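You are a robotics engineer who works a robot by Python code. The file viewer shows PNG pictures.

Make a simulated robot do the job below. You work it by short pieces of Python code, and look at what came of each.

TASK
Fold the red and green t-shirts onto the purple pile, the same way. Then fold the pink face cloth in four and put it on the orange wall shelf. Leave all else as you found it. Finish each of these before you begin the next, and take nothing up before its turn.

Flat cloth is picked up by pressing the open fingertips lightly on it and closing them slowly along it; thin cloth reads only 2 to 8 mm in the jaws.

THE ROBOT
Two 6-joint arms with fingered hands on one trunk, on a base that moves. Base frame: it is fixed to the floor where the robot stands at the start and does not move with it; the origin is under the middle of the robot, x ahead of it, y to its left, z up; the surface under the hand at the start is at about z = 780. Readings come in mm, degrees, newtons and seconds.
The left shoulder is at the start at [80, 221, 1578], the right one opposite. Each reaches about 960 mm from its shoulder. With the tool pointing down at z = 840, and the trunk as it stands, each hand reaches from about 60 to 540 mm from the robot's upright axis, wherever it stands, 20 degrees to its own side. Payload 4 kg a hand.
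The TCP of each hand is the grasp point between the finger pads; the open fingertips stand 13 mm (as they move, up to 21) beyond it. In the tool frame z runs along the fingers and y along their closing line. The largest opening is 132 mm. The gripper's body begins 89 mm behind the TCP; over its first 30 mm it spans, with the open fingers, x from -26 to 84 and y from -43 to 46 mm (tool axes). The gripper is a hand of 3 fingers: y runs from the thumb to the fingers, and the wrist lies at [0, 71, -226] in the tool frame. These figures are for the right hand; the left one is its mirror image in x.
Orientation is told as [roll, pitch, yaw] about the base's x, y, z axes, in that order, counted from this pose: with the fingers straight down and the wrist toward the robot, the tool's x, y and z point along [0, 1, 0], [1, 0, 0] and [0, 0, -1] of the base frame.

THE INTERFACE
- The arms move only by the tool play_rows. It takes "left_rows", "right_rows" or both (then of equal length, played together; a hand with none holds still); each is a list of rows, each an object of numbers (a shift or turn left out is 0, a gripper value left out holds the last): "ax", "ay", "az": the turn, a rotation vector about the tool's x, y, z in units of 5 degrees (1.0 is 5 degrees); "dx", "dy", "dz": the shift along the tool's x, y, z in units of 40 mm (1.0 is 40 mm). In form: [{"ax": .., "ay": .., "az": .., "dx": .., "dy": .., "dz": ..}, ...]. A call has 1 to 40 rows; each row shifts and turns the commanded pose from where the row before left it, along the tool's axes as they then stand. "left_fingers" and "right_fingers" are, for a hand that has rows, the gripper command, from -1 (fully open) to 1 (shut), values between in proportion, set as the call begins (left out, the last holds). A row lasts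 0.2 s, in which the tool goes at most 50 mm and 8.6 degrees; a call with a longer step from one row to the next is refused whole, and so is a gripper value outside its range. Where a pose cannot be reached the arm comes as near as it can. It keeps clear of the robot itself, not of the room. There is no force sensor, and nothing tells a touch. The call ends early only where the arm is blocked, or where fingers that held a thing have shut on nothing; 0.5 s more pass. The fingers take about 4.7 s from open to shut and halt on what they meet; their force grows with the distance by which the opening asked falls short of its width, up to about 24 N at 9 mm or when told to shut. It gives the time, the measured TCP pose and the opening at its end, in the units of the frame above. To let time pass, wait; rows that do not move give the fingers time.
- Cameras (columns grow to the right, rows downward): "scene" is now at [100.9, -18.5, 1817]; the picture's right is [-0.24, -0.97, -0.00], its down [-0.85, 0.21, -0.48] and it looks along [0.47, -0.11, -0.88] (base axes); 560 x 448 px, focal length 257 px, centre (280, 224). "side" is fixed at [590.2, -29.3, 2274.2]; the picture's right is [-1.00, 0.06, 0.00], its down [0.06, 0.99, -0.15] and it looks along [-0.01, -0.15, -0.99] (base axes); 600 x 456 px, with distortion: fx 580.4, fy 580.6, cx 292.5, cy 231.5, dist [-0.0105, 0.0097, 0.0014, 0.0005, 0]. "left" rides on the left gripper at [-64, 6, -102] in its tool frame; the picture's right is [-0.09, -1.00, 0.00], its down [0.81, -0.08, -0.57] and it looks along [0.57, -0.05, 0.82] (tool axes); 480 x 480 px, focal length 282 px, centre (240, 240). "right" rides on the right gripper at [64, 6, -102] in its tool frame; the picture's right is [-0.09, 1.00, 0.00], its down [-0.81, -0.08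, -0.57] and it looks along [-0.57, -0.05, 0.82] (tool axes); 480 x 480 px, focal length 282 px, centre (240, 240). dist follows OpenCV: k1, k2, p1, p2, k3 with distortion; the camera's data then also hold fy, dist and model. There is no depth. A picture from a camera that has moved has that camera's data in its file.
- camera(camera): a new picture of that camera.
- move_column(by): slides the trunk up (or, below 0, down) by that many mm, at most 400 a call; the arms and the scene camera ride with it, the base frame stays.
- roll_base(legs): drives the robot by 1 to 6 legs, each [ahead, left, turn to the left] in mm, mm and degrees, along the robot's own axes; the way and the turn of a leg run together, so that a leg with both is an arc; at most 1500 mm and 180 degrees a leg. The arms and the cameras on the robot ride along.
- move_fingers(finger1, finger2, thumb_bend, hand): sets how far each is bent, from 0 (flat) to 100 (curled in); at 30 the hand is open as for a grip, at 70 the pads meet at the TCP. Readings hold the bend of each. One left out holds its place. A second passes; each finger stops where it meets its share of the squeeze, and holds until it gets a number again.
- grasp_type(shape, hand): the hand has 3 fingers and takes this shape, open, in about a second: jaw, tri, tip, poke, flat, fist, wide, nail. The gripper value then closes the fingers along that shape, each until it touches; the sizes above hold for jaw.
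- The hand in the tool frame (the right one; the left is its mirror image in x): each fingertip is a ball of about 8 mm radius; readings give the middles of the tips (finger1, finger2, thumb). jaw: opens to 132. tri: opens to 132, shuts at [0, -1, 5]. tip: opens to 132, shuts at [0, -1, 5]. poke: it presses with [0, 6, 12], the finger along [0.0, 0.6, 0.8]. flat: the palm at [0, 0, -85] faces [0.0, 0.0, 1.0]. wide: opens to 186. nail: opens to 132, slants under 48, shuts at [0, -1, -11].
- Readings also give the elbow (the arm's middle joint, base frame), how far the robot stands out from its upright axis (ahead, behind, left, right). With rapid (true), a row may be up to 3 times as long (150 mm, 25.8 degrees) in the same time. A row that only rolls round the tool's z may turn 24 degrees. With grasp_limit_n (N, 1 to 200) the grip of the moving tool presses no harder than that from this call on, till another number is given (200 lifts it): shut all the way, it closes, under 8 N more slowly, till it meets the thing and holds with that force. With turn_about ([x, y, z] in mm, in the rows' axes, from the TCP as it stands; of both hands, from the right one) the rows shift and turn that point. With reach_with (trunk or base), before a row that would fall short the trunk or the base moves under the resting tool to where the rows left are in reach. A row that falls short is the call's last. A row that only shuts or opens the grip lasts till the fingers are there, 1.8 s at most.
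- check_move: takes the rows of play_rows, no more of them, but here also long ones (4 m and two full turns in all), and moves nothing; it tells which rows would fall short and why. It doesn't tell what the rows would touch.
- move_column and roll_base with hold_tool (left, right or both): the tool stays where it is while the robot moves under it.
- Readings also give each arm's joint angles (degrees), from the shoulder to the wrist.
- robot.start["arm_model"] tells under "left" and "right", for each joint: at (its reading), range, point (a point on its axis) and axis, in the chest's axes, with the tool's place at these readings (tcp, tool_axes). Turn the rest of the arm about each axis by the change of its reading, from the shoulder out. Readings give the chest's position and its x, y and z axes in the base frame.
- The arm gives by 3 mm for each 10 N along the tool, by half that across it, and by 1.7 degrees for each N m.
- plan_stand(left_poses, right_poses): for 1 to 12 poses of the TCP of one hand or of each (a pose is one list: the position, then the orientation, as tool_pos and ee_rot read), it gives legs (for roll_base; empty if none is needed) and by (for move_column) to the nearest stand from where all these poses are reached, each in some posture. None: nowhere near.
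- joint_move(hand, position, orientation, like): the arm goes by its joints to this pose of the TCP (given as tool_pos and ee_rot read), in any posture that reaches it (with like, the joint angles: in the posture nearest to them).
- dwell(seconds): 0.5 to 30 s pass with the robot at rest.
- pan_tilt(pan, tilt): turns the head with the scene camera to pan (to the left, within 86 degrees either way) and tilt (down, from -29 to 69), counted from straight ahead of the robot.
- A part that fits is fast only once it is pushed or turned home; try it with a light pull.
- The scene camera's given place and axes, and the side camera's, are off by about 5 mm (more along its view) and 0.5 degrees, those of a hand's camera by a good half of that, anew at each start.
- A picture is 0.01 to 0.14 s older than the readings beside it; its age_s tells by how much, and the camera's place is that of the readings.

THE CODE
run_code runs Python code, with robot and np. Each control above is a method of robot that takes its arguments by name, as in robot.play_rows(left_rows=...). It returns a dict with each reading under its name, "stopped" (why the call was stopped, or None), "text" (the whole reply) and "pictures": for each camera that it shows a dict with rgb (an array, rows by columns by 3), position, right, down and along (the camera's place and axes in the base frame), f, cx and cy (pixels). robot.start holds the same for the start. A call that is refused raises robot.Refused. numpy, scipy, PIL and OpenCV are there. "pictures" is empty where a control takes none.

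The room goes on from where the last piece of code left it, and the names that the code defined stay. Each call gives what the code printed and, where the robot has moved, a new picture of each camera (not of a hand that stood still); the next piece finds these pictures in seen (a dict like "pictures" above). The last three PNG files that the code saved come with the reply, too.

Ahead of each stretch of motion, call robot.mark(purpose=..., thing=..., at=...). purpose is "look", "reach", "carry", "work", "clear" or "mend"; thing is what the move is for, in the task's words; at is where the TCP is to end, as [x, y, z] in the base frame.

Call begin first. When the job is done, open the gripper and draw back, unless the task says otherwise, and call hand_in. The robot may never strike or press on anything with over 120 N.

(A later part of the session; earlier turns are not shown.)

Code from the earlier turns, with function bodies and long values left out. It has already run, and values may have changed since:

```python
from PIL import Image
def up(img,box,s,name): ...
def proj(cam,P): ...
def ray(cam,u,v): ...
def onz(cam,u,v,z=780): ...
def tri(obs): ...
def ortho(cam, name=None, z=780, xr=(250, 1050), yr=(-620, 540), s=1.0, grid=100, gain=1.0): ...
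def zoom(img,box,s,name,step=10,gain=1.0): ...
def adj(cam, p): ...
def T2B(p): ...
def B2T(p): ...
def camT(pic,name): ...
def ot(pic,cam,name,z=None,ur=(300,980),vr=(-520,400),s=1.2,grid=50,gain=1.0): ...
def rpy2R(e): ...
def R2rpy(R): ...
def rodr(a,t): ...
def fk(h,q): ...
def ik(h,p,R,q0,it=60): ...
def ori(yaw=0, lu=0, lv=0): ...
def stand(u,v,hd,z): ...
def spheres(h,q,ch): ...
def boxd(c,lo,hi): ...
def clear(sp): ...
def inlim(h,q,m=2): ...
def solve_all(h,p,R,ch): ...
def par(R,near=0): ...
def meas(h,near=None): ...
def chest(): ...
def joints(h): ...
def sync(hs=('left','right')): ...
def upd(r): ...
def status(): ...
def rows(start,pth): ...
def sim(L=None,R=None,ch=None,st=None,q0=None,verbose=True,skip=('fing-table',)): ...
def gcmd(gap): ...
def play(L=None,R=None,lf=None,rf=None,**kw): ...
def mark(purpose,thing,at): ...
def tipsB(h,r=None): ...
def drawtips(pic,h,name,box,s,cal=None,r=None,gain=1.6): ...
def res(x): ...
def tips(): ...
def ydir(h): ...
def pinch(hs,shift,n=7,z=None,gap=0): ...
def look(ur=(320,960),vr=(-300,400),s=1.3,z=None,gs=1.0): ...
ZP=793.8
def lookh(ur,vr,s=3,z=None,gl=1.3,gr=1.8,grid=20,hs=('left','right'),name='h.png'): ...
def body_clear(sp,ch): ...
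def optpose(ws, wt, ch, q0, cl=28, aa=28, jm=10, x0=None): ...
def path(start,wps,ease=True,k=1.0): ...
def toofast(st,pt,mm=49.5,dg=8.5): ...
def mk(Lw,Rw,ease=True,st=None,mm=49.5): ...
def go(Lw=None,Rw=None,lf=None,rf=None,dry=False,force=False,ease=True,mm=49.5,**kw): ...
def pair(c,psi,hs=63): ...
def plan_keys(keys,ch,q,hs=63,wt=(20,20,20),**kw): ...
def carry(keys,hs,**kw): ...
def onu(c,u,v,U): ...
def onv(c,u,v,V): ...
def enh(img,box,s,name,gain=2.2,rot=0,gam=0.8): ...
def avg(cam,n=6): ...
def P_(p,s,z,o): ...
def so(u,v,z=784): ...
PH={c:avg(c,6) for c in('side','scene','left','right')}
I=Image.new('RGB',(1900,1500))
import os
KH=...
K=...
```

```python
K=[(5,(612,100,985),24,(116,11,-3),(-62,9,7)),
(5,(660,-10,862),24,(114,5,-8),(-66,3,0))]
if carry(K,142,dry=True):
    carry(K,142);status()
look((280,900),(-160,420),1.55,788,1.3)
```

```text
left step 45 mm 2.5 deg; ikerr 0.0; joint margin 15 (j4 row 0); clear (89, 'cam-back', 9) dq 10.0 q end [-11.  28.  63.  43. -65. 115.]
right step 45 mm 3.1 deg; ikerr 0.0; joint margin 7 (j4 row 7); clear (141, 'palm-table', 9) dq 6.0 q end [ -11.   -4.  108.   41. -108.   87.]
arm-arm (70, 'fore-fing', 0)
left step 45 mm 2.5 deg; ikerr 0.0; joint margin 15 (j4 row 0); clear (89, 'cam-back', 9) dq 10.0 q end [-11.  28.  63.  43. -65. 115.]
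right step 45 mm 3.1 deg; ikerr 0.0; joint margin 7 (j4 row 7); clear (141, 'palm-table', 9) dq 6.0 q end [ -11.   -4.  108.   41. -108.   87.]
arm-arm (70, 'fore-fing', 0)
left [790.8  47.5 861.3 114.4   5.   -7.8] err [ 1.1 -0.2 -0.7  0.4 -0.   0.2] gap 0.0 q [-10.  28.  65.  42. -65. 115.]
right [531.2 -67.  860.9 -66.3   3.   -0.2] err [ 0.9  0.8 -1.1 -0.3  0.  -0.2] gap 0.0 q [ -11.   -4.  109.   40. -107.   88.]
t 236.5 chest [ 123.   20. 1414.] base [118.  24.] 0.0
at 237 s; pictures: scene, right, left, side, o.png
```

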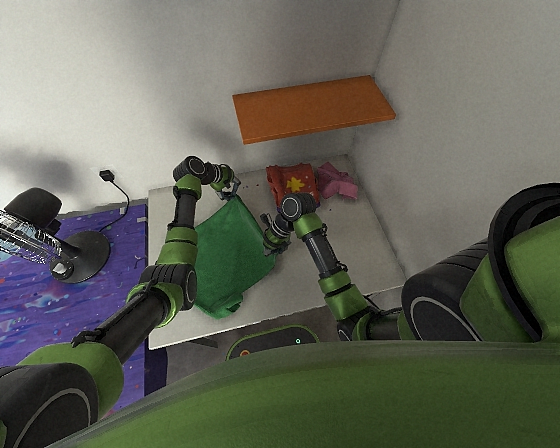

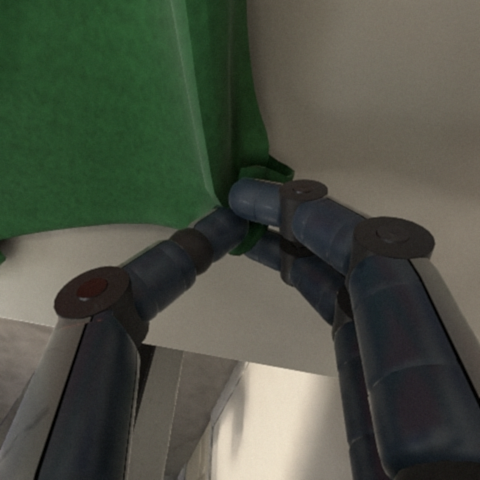

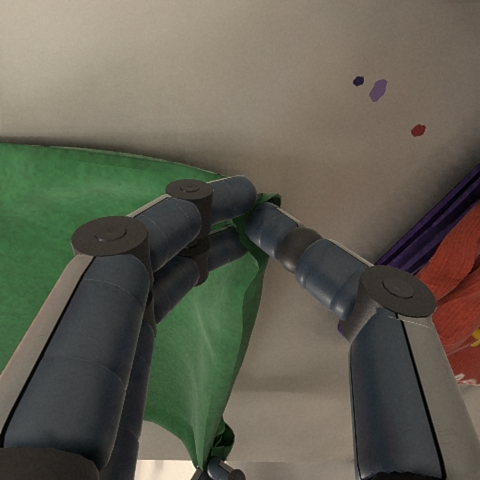

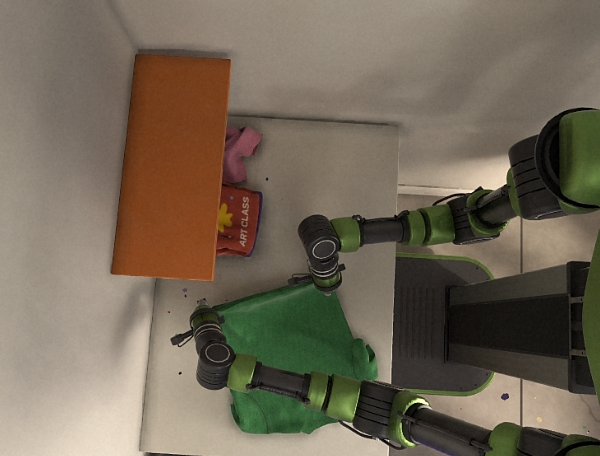

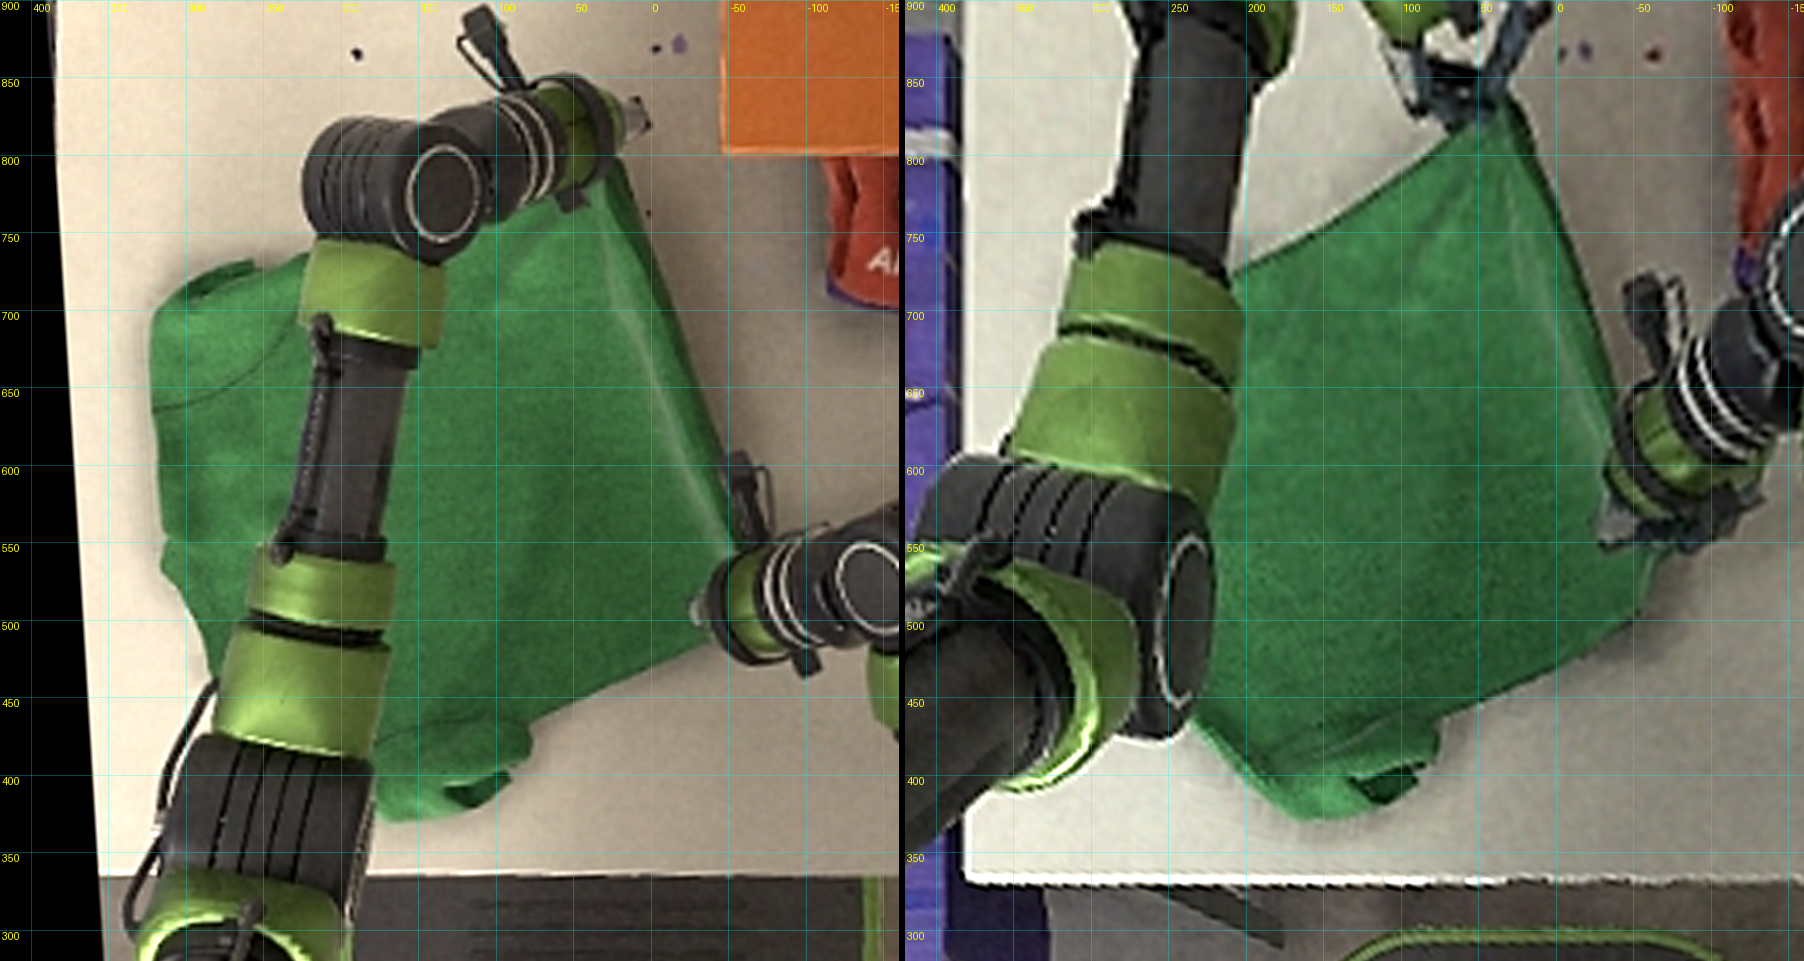

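```python
K=[(3,(672,-36,846),24,(114,7,-14),(-66,3,-2)),
(4,(667,-25,804),24,(114,8,-18),(-66,3,-3))]
if carry(K,142,dry=True):
    carry(K,142);status()
enh(avg('left',3)['rgb'],(120,100,400,480),3,'l.png',1.9)
enh(avg('right',3)['rgb'],(100,0,380,300),3,'r.png',2.8)
```

```text
left step 15 mm 2.7 deg; ikerr 0.1; joint margin 44 (j2 row 6); clear (77, 'palm-table', 6) dq 4.0 q end [ -8.  30.  46.  62. -55.  94.]
right step 15 mm 0.9 deg; ikerr 0.2; joint margin 7 (j4 row 1); clear (83, 'palm-table', 6) dq 2.0 q end [ -10.   -3.   99.   36. -101.   81.]
arm-arm (157, 'palm-cam', 0)
left step 15 mm 2.7 deg; ikerr 0.1; joint margin 44 (j2 row 6); clear (77, 'palm-table', 6) dq 4.0 q end [ -8.  30.  46.  62. -55.  94.]
right step 15 mm 0.9 deg; ikerr 0.2; joint margin 7 (j4 row 1); clear (83, 'palm-table', 6) dq 2.0 q end [ -10.   -3.   99.   36. -101.   81.]
arm-arm (157, 'palm-cam', 0)
left [797.9  32.5 803.4 114.3   7.8 -17.8] err [ 1.2 -0.3 -0.6  0.3 -0.2  0.2] gap 0.0 q [ -8.  30.  47.  62. -56.  95.]
right [537.7 -82.6 803.3 -66.2   3.2  -3.1] err [ 0.4  0.2 -0.7 -0.2  0.2 -0.1] gap 0.0 q [ -10.   -4.  100.   36. -101.   82.]
t 242.6 chest [ 123.   20. 1414.] base [118.  24.] 0.0
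at 243 s; pictures: scene, right, left, side, l.png, r.png
```

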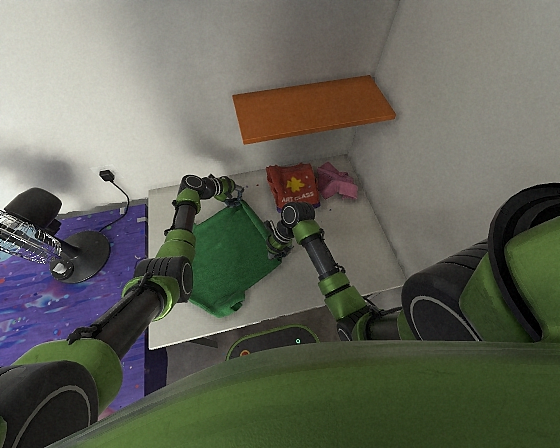

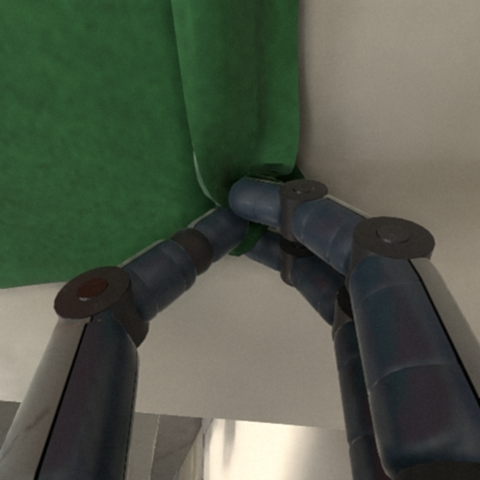

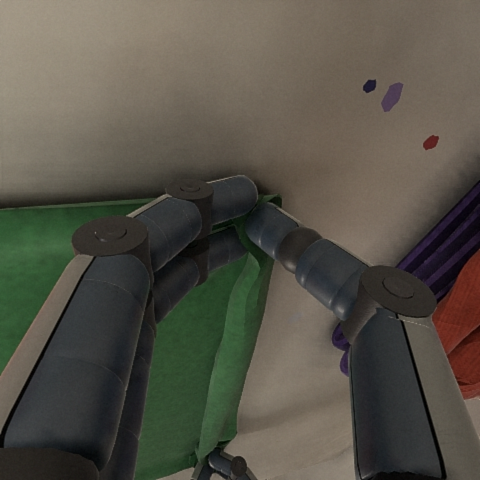

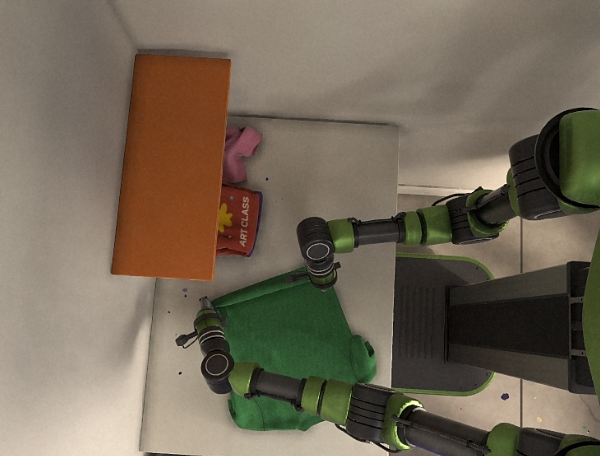

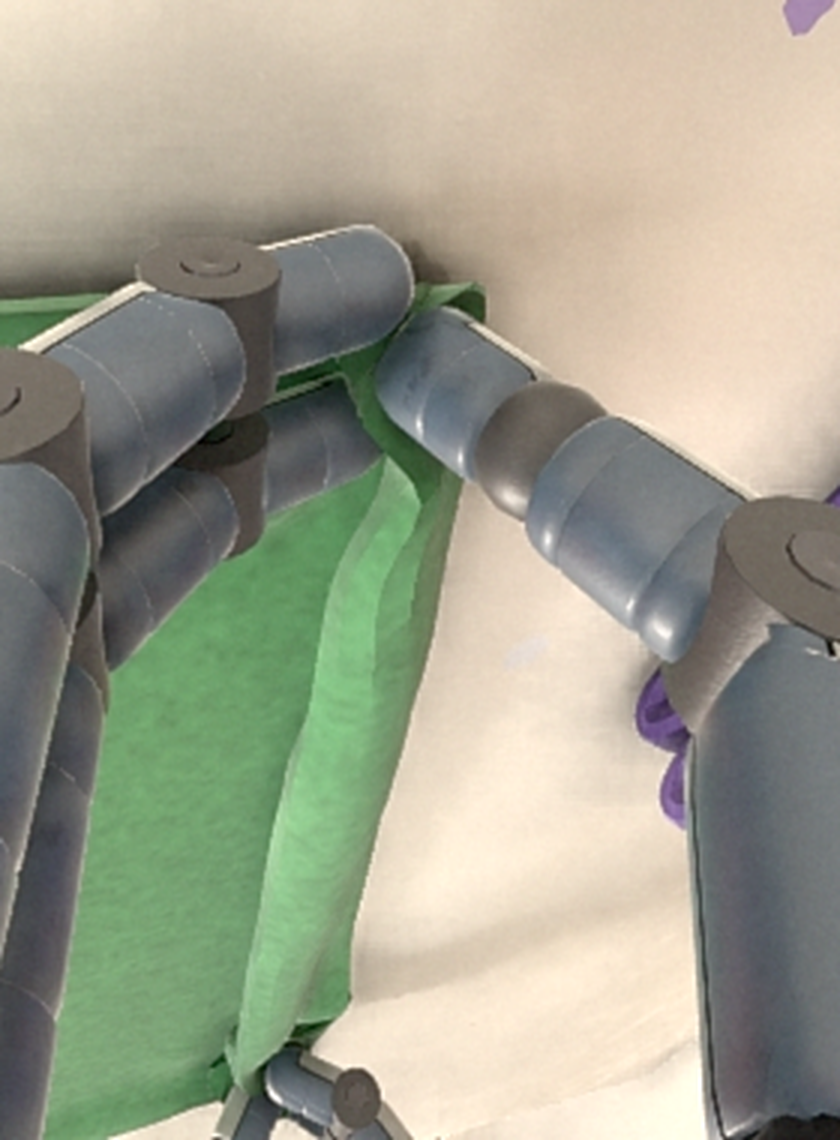

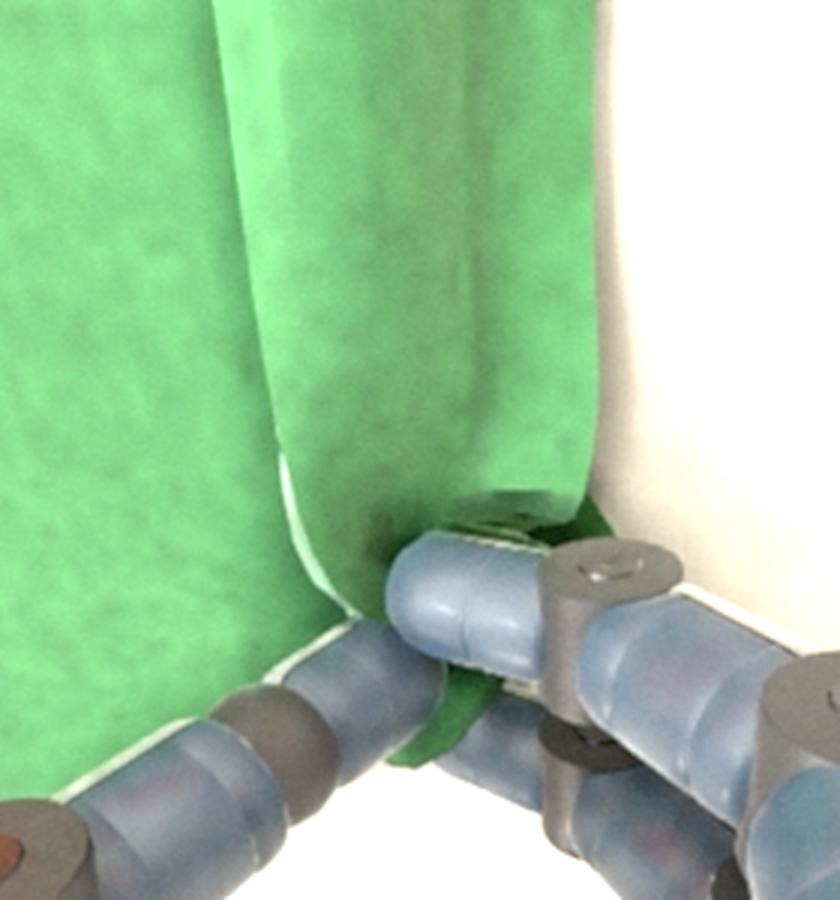

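```python
mark('clear','green t-shirt',[450,170,875])
Lw=[(2,[797.5,31,798.5,114,2,-4]),(4,[803,18,797.5,114,0,0]),(1,[803,18,798]),(3,[798,25,835]),(6,[620,110,880,118,0,0]),(6,[440,175,875,122,0,0])]
if go(Lw,None,dry=True):
    go(Lw,None,lf=gcmd(38));status()
look((300,900),(-160,400),1.6,788,1.3)
```

```text
left step 42 mm 8.1 deg; ikerr 0.2; joint margin 17 (j2 row 21); clear (61, 'wrist-shelf', 9) dq 12.0 q end [ -2. -27. 130.  33. -79. 125.]
arm-arm (103, 'fing-cam', 15)
left step 42 mm 8.1 deg; ikerr 0.2; joint margin 17 (j2 row 21); clear (61, 'wrist-shelf', 9) dq 12.0 q end [ -2. -27. 130.  33. -79. 125.]
arm-arm (103, 'fing-cam', 15)
left [440.3 174.4 875.6 121.9   0.1   0.1] err [ 0.3 -0.6  0.6 -0.1  0.1  0.1] gap 39.2 q [ -2. -28. 130.  33. -79. 124.]
right [537.7 -82.3 803.5 -66.2   3.3  -2.9] err [ 0.5  0.5 -0.5 -0.2  0.3  0.1] gap 0.0 q [ -10.   -4.   99.   36. -101.   82.]
t 247.9 chest [ 121.   20. 1414.] base [118.  24.] 0.0
at 248 s; pictures: scene, left, side, o.png
```

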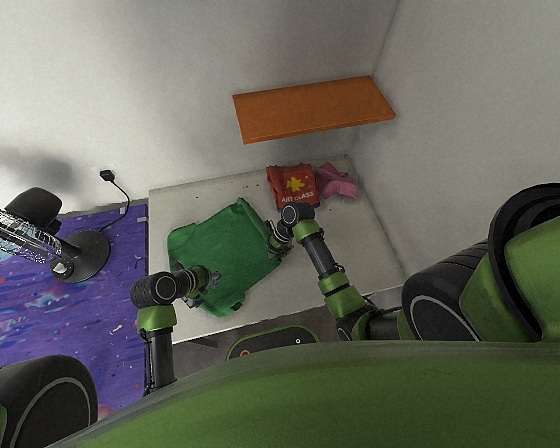

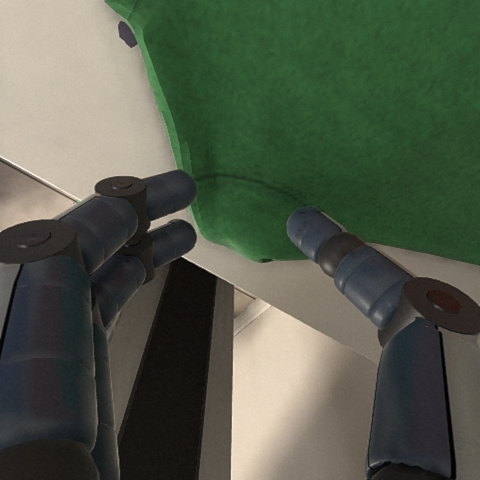

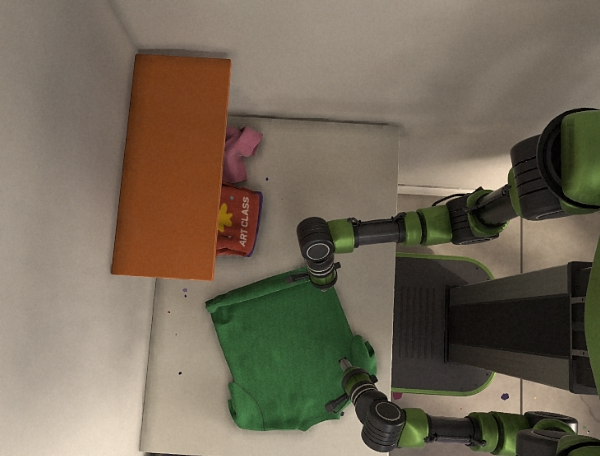

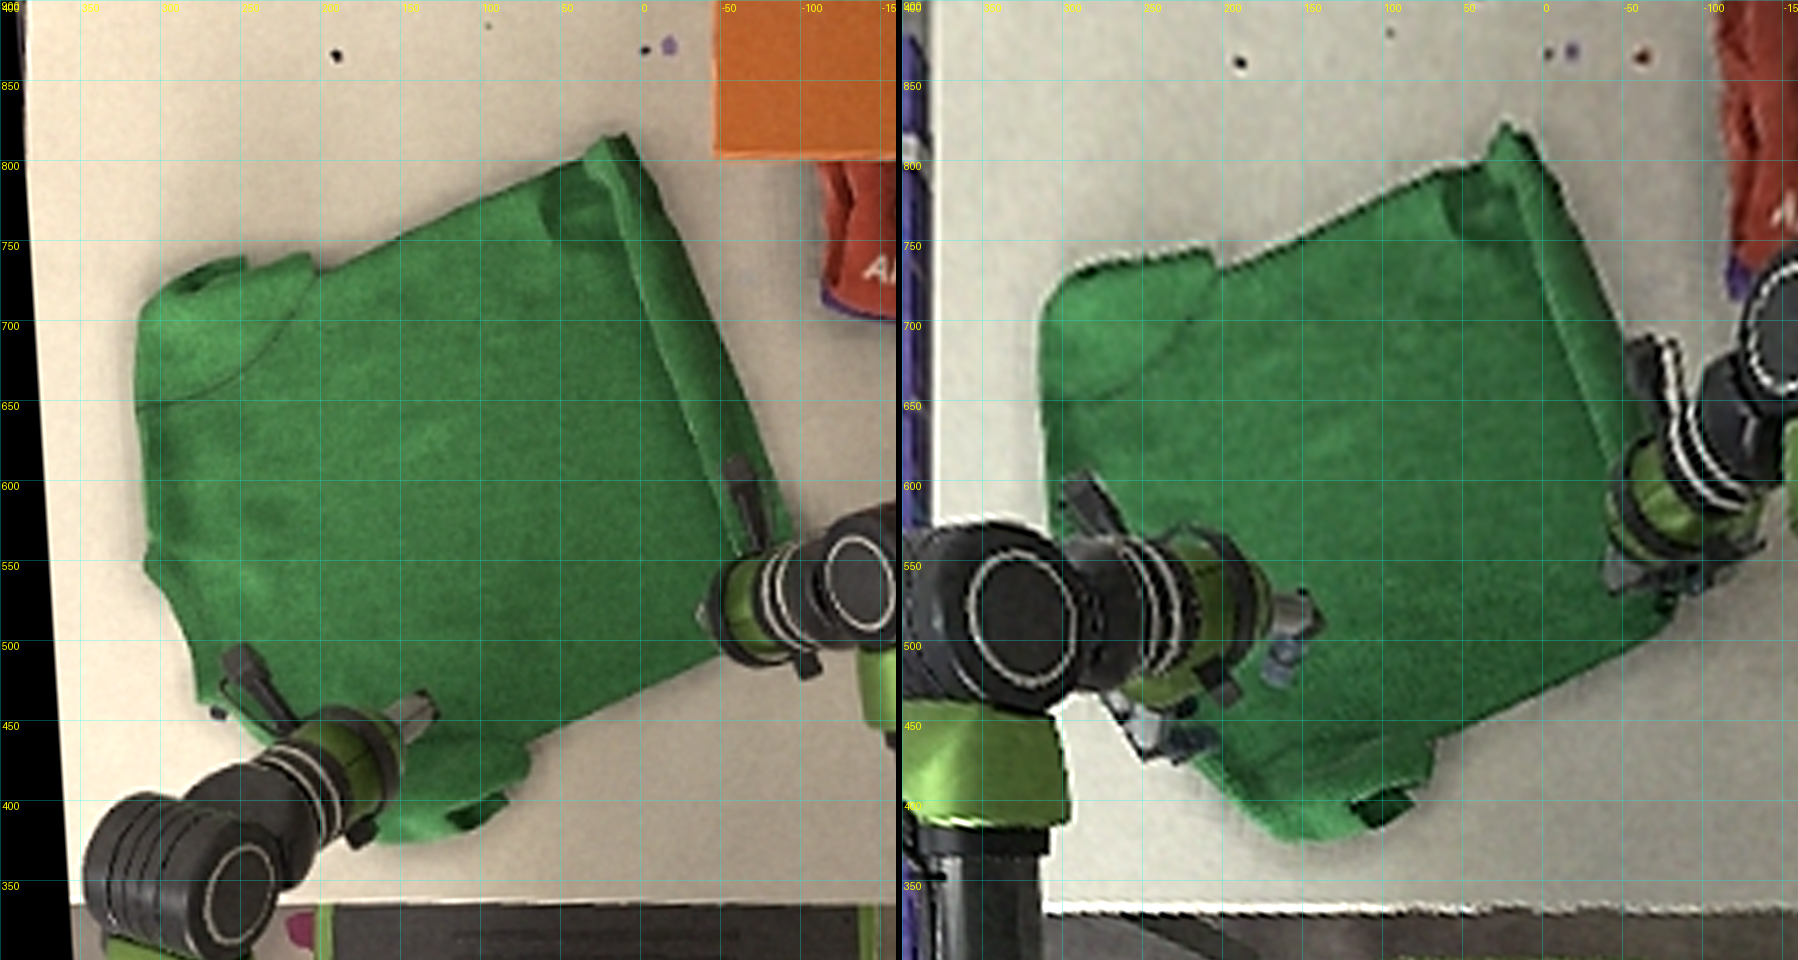

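```python
PH={c:avg(c,8) for c in('side','scene','left','right')}
ot(PH['scene'],'scene','a.png',792,(340,500),(30,260),5,20,gain=1.8)
ot(PH['side'],'side','b.png',792,(340,500),(30,260),5,20,gain=1.6)
A=Image.open('a.png');B=Image.open('b.png');I=Image.new('RGB',(A.width,A.height*2));I.paste(A,(0,0));I.paste(B,(0,A.height));os.remove('a.png');os.remove('b.png');I.save('o.png')
ot(PH['left'],'left','h.png',792,(340,520),(30,300),4,20,gain=1.9)
enh(PH['right']['rgb'],(100,0,380,300),3,'r.png',2.5)
```

```text
at 248 s; pictures: o.png, h.png, r.png
```

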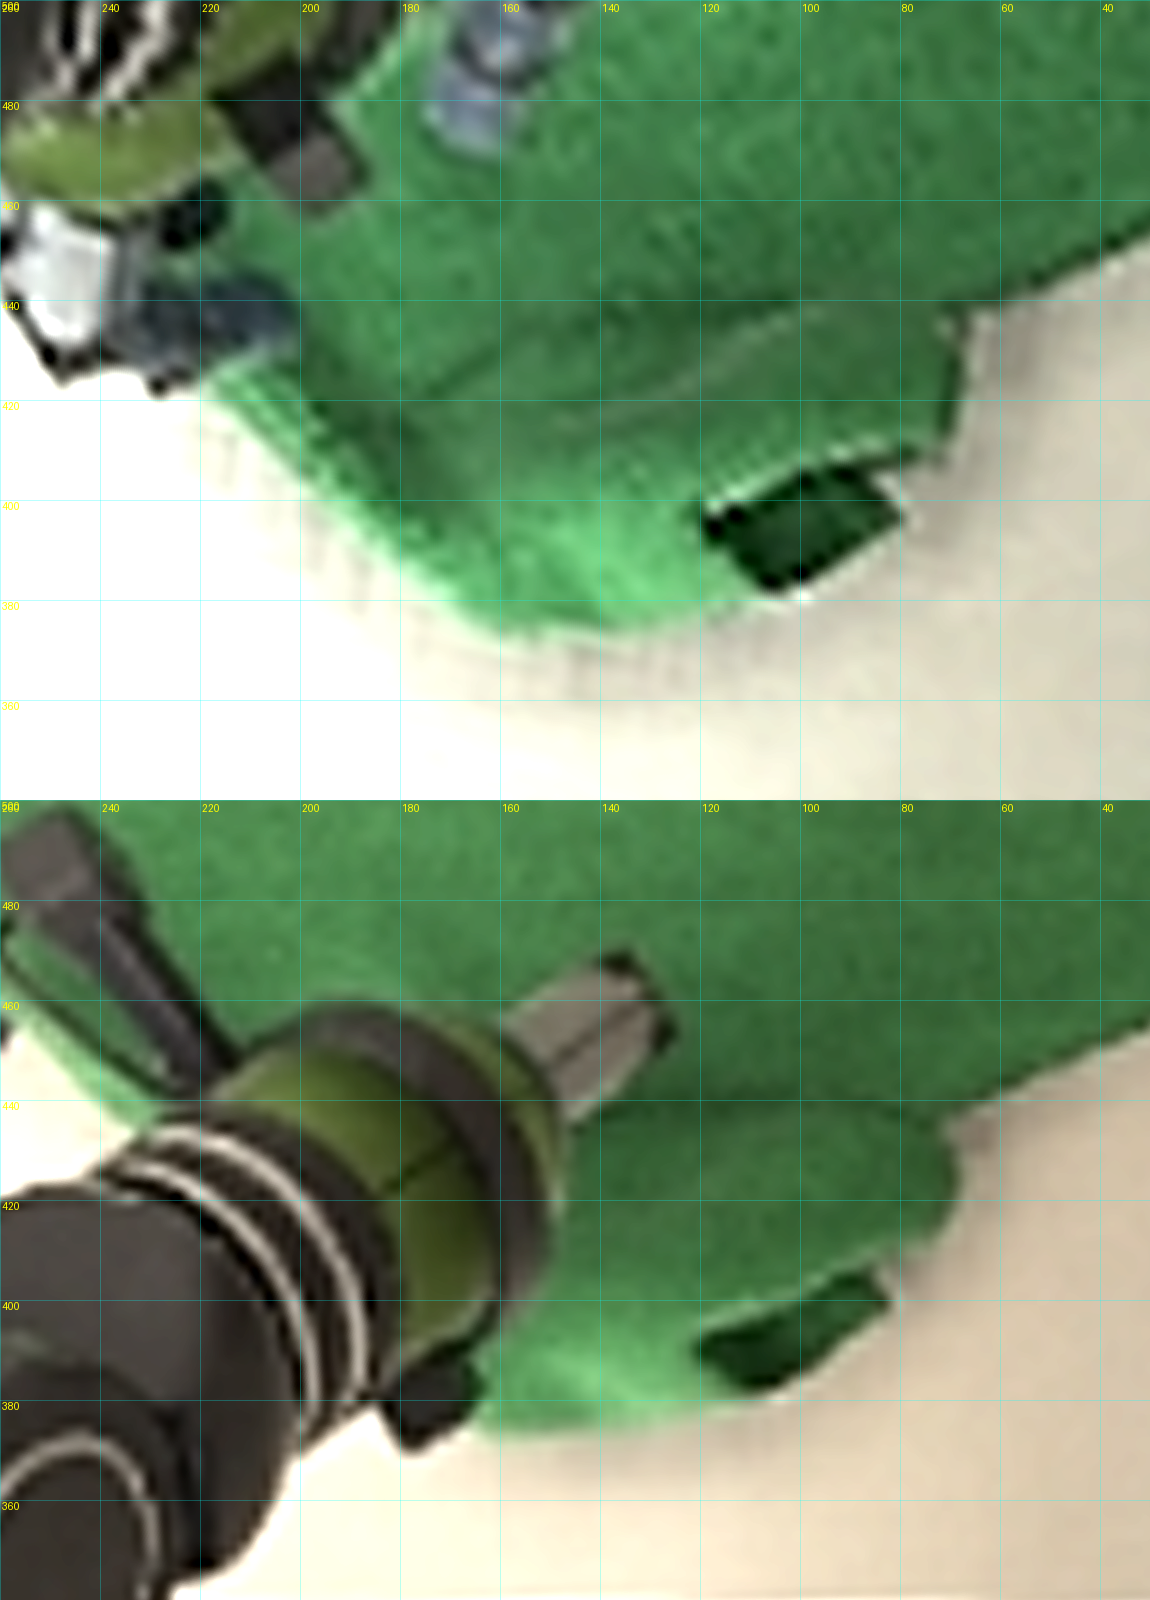

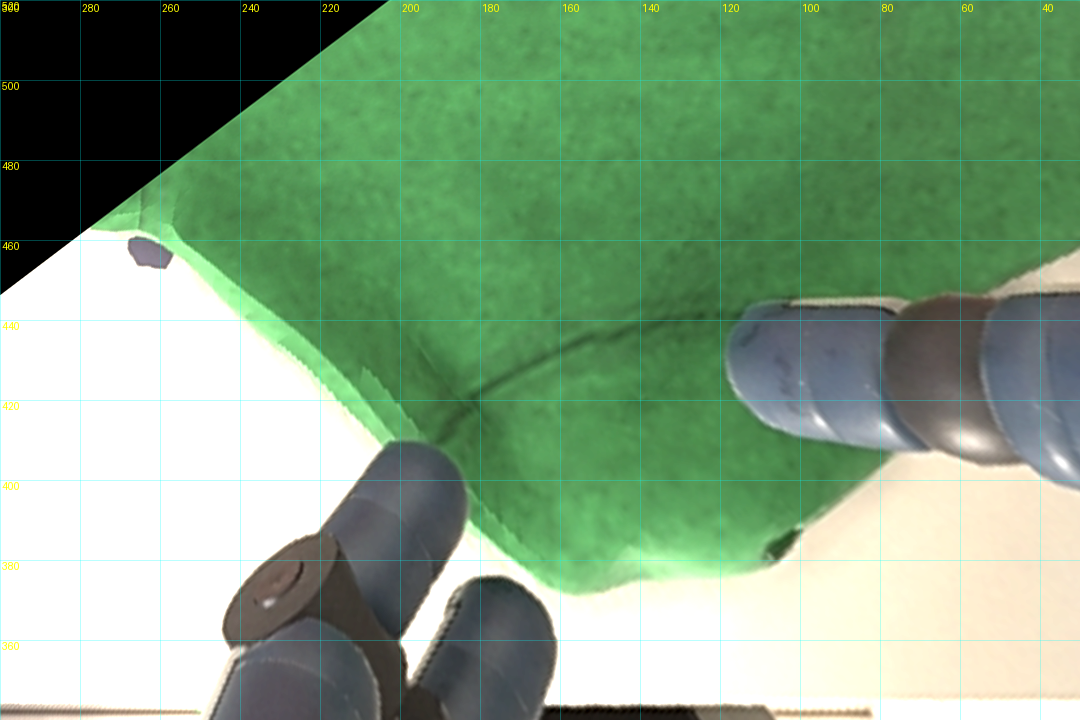

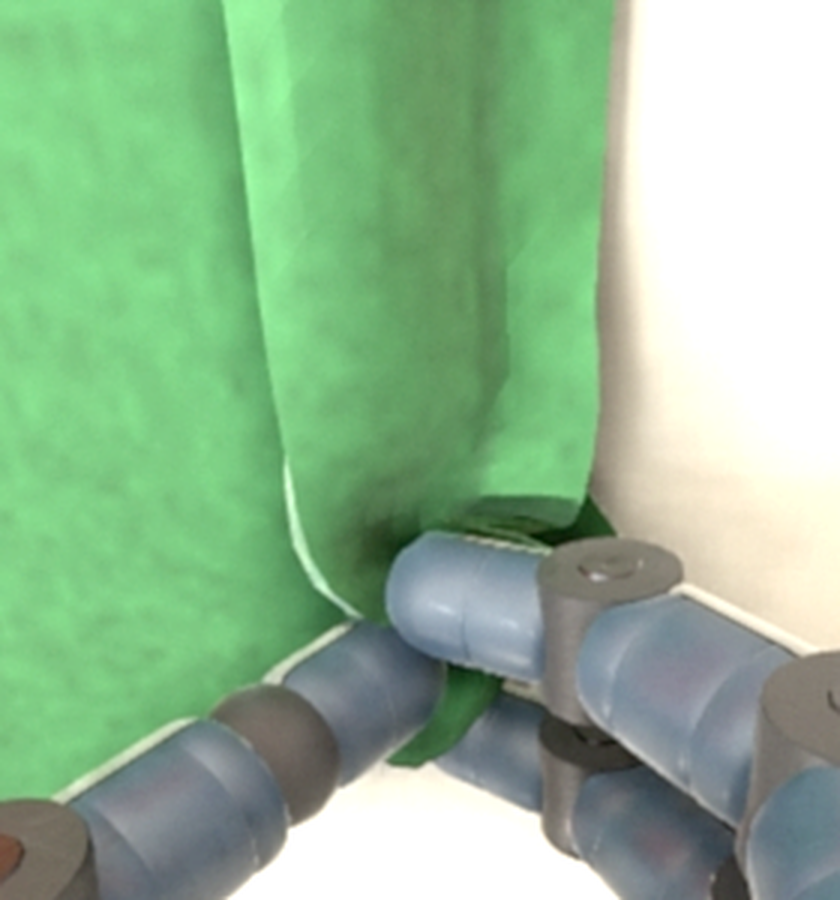

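```python
mark('work','green t-shirt',[548,-108,794])
go(None,[(3,[537.5,-83,794,-66,0,0])])
go(None,[(1,[538,-84,794]),(5,[548,-107,794]),(1,[549,-109,794]),(3,[548,-104,825]),(3,[552,-90,860])],rf=gcmd(48),ease=False);status()
look((450,860),(-180,120),2.4,788,1.4)
enh(avg('right',4)['rgb'],(0,0,480,400),2,'r.png',2.2)
```

```text
right step 5 mm 2.0 deg; ikerr 0.2; joint margin 12 (j4 row 2); clear (73, 'palm-table', 2) dq 2.0 q end [  -8.   -1.   94.   39. -103.   80.]
arm-arm (175, 'fing-palm', 0)
right step 14 mm 0.0 deg; ikerr 0.1; joint margin 3 (j4 row 12); clear (73, 'palm-table', 0) dq 2.0 q end [  -7.    1.  103.   41. -112.   86.]
arm-arm (183, 'fing-palm', 0)
left [440.8 174.4 875.7 121.9  -0.1   0.1] err [ 0.8 -0.6  0.7 -0.1 -0.1  0.1] gap 39.2 q [ -2. -27. 130.  33. -79. 124.]
right [552.2 -89.3 858.9 -66.2   0.3  -0.2] err [ 0.2  0.7 -1.1 -0.2  0.3 -0.2] gap 46.6 q [  -7.    0.  104.   41. -111.   86.]
t 251.9 chest [ 121.   20. 1414.] base [118.  24.] 0.0
at 252 s; pictures: scene, right, side, o.png, r.png
```

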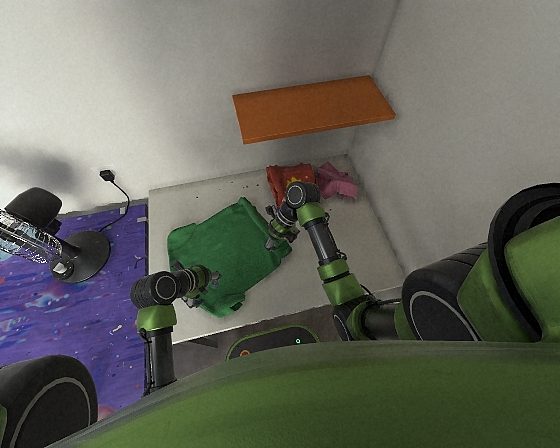

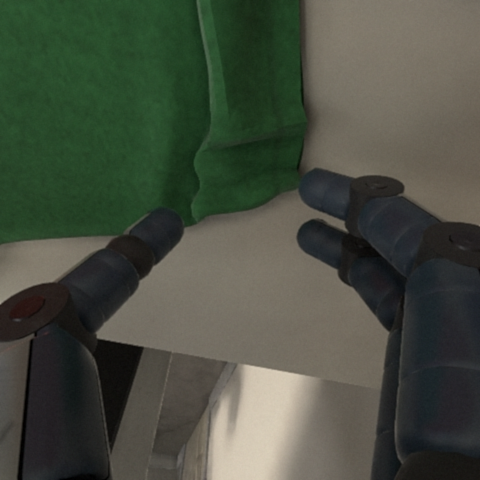

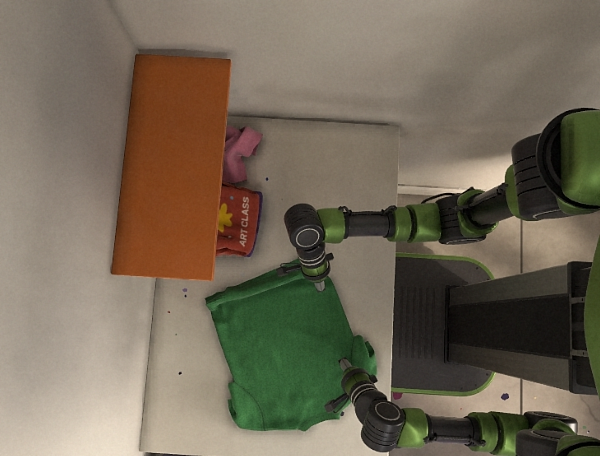

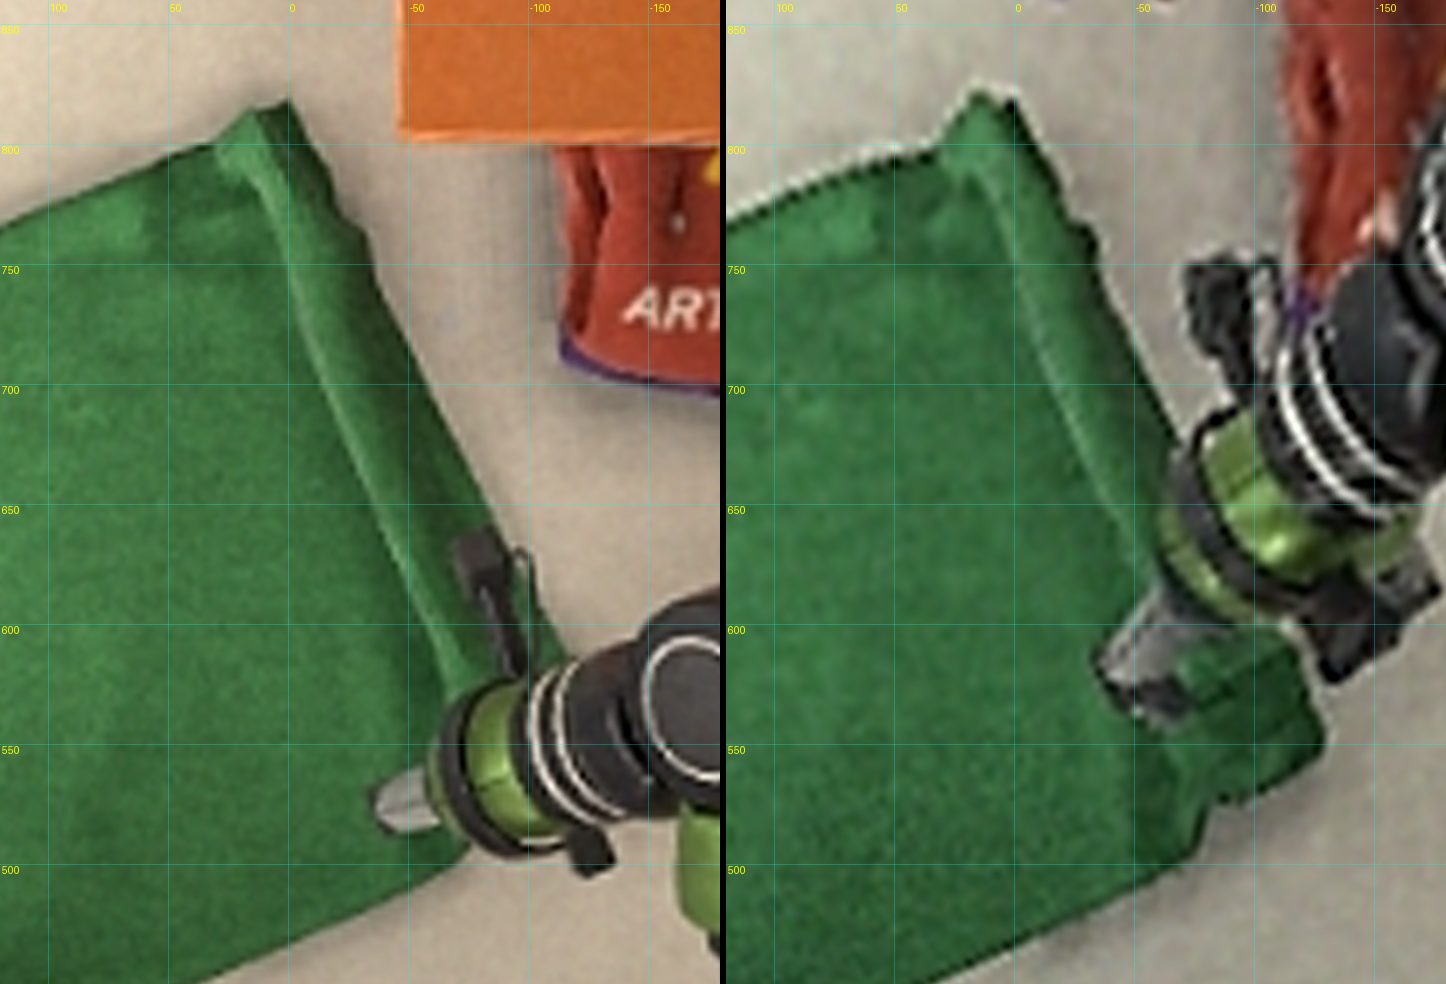

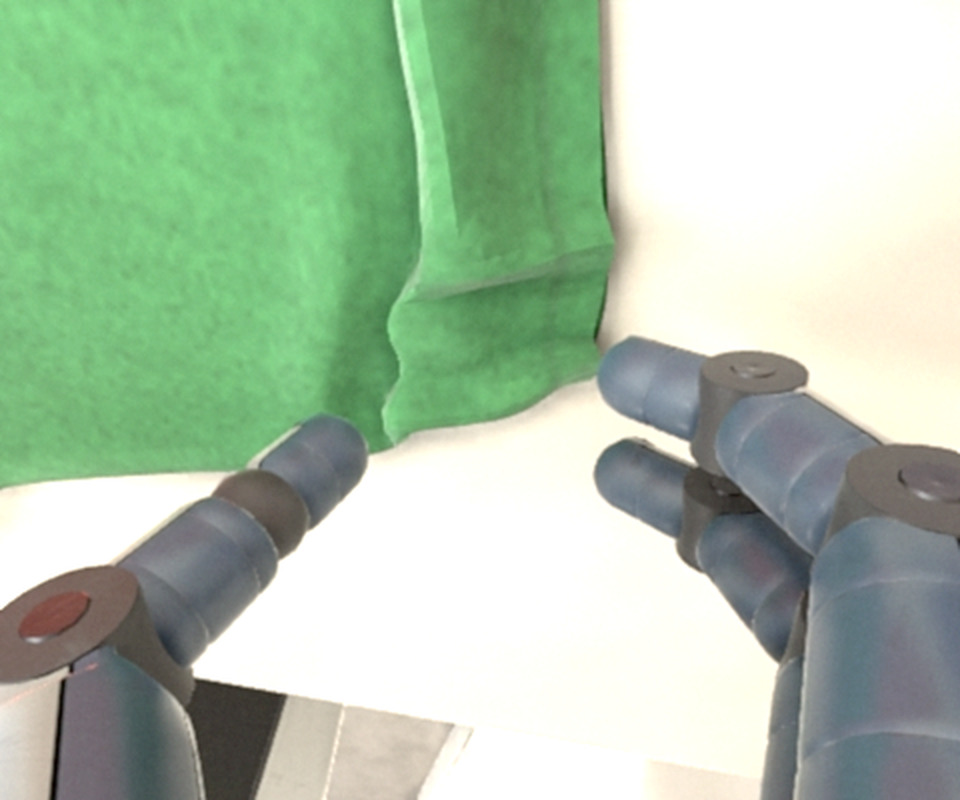

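```python
mark('work','green t-shirt',[708,-17,794])
Rw=[(6,[690,-8,835,-66,3,0]),(3,[702,-3,803,-66,0,0]),(2,[702,-3,ZP])]
if go(None,Rw,dry=True):
    go(None,Rw)
    go(None,[(1,[703,-5,ZP]),(4,[709,-18,ZP]),(1,[709.5,-19,ZP]),(3,[700,-14,825]),(5,[600,-55,850,-68,3,0])],rf=gcmd(78),ease=False);status()
look((450,860),(-180,120),2.4,788,1.4)
enh(avg('right',4)['rgb'],(0,0,480,400),2,'r.png',2.2)
```

```text
right step 38 mm 1.4 deg; ikerr 0.1; joint margin 4 (j4 row 0); clear (22, 'wrist-shelf', 5) dq 8.0 q end [-14.  29.  52.  39. -90.  77.]
arm-arm (183, 'fing-fing', 1)
right step 38 mm 1.4 deg; ikerr 0.1; joint margin 4 (j4 row 0); clear (22, 'wrist-shelf', 5) dq 8.0 q end [-14.  29.  52.  39. -90.  77.]
arm-arm (183, 'fing-fing', 1)
right step 32 mm 1.1 deg; ikerr 0.1; joint margin 11 (j4 row 13); clear (17, 'wrist-shelf', 9) dq 8.0 q end [ -11.    7.   94.   40. -104.   87.]
arm-arm (179, 'fing-fing', 13)
left [440.4 174.  875.2 121.9   0.    0.1] err [ 0.4 -1.   0.2 -0.1  0.   0.1] gap 39.2 q [ -2. -27. 130.  33. -79. 124.]
right [600.  -54.  849.4 -68.1   3.   -0.3] err [-0.   1.  -0.6 -0.1  0.  -0.3] gap 77.7 q [ -11.    6.   95.   40. -103.   87.]
t 257.9 chest [ 121.   20. 1414.] base [118.  24.] 0.0
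at 258 s; pictures: scene, right, side, o.png, r.png
```

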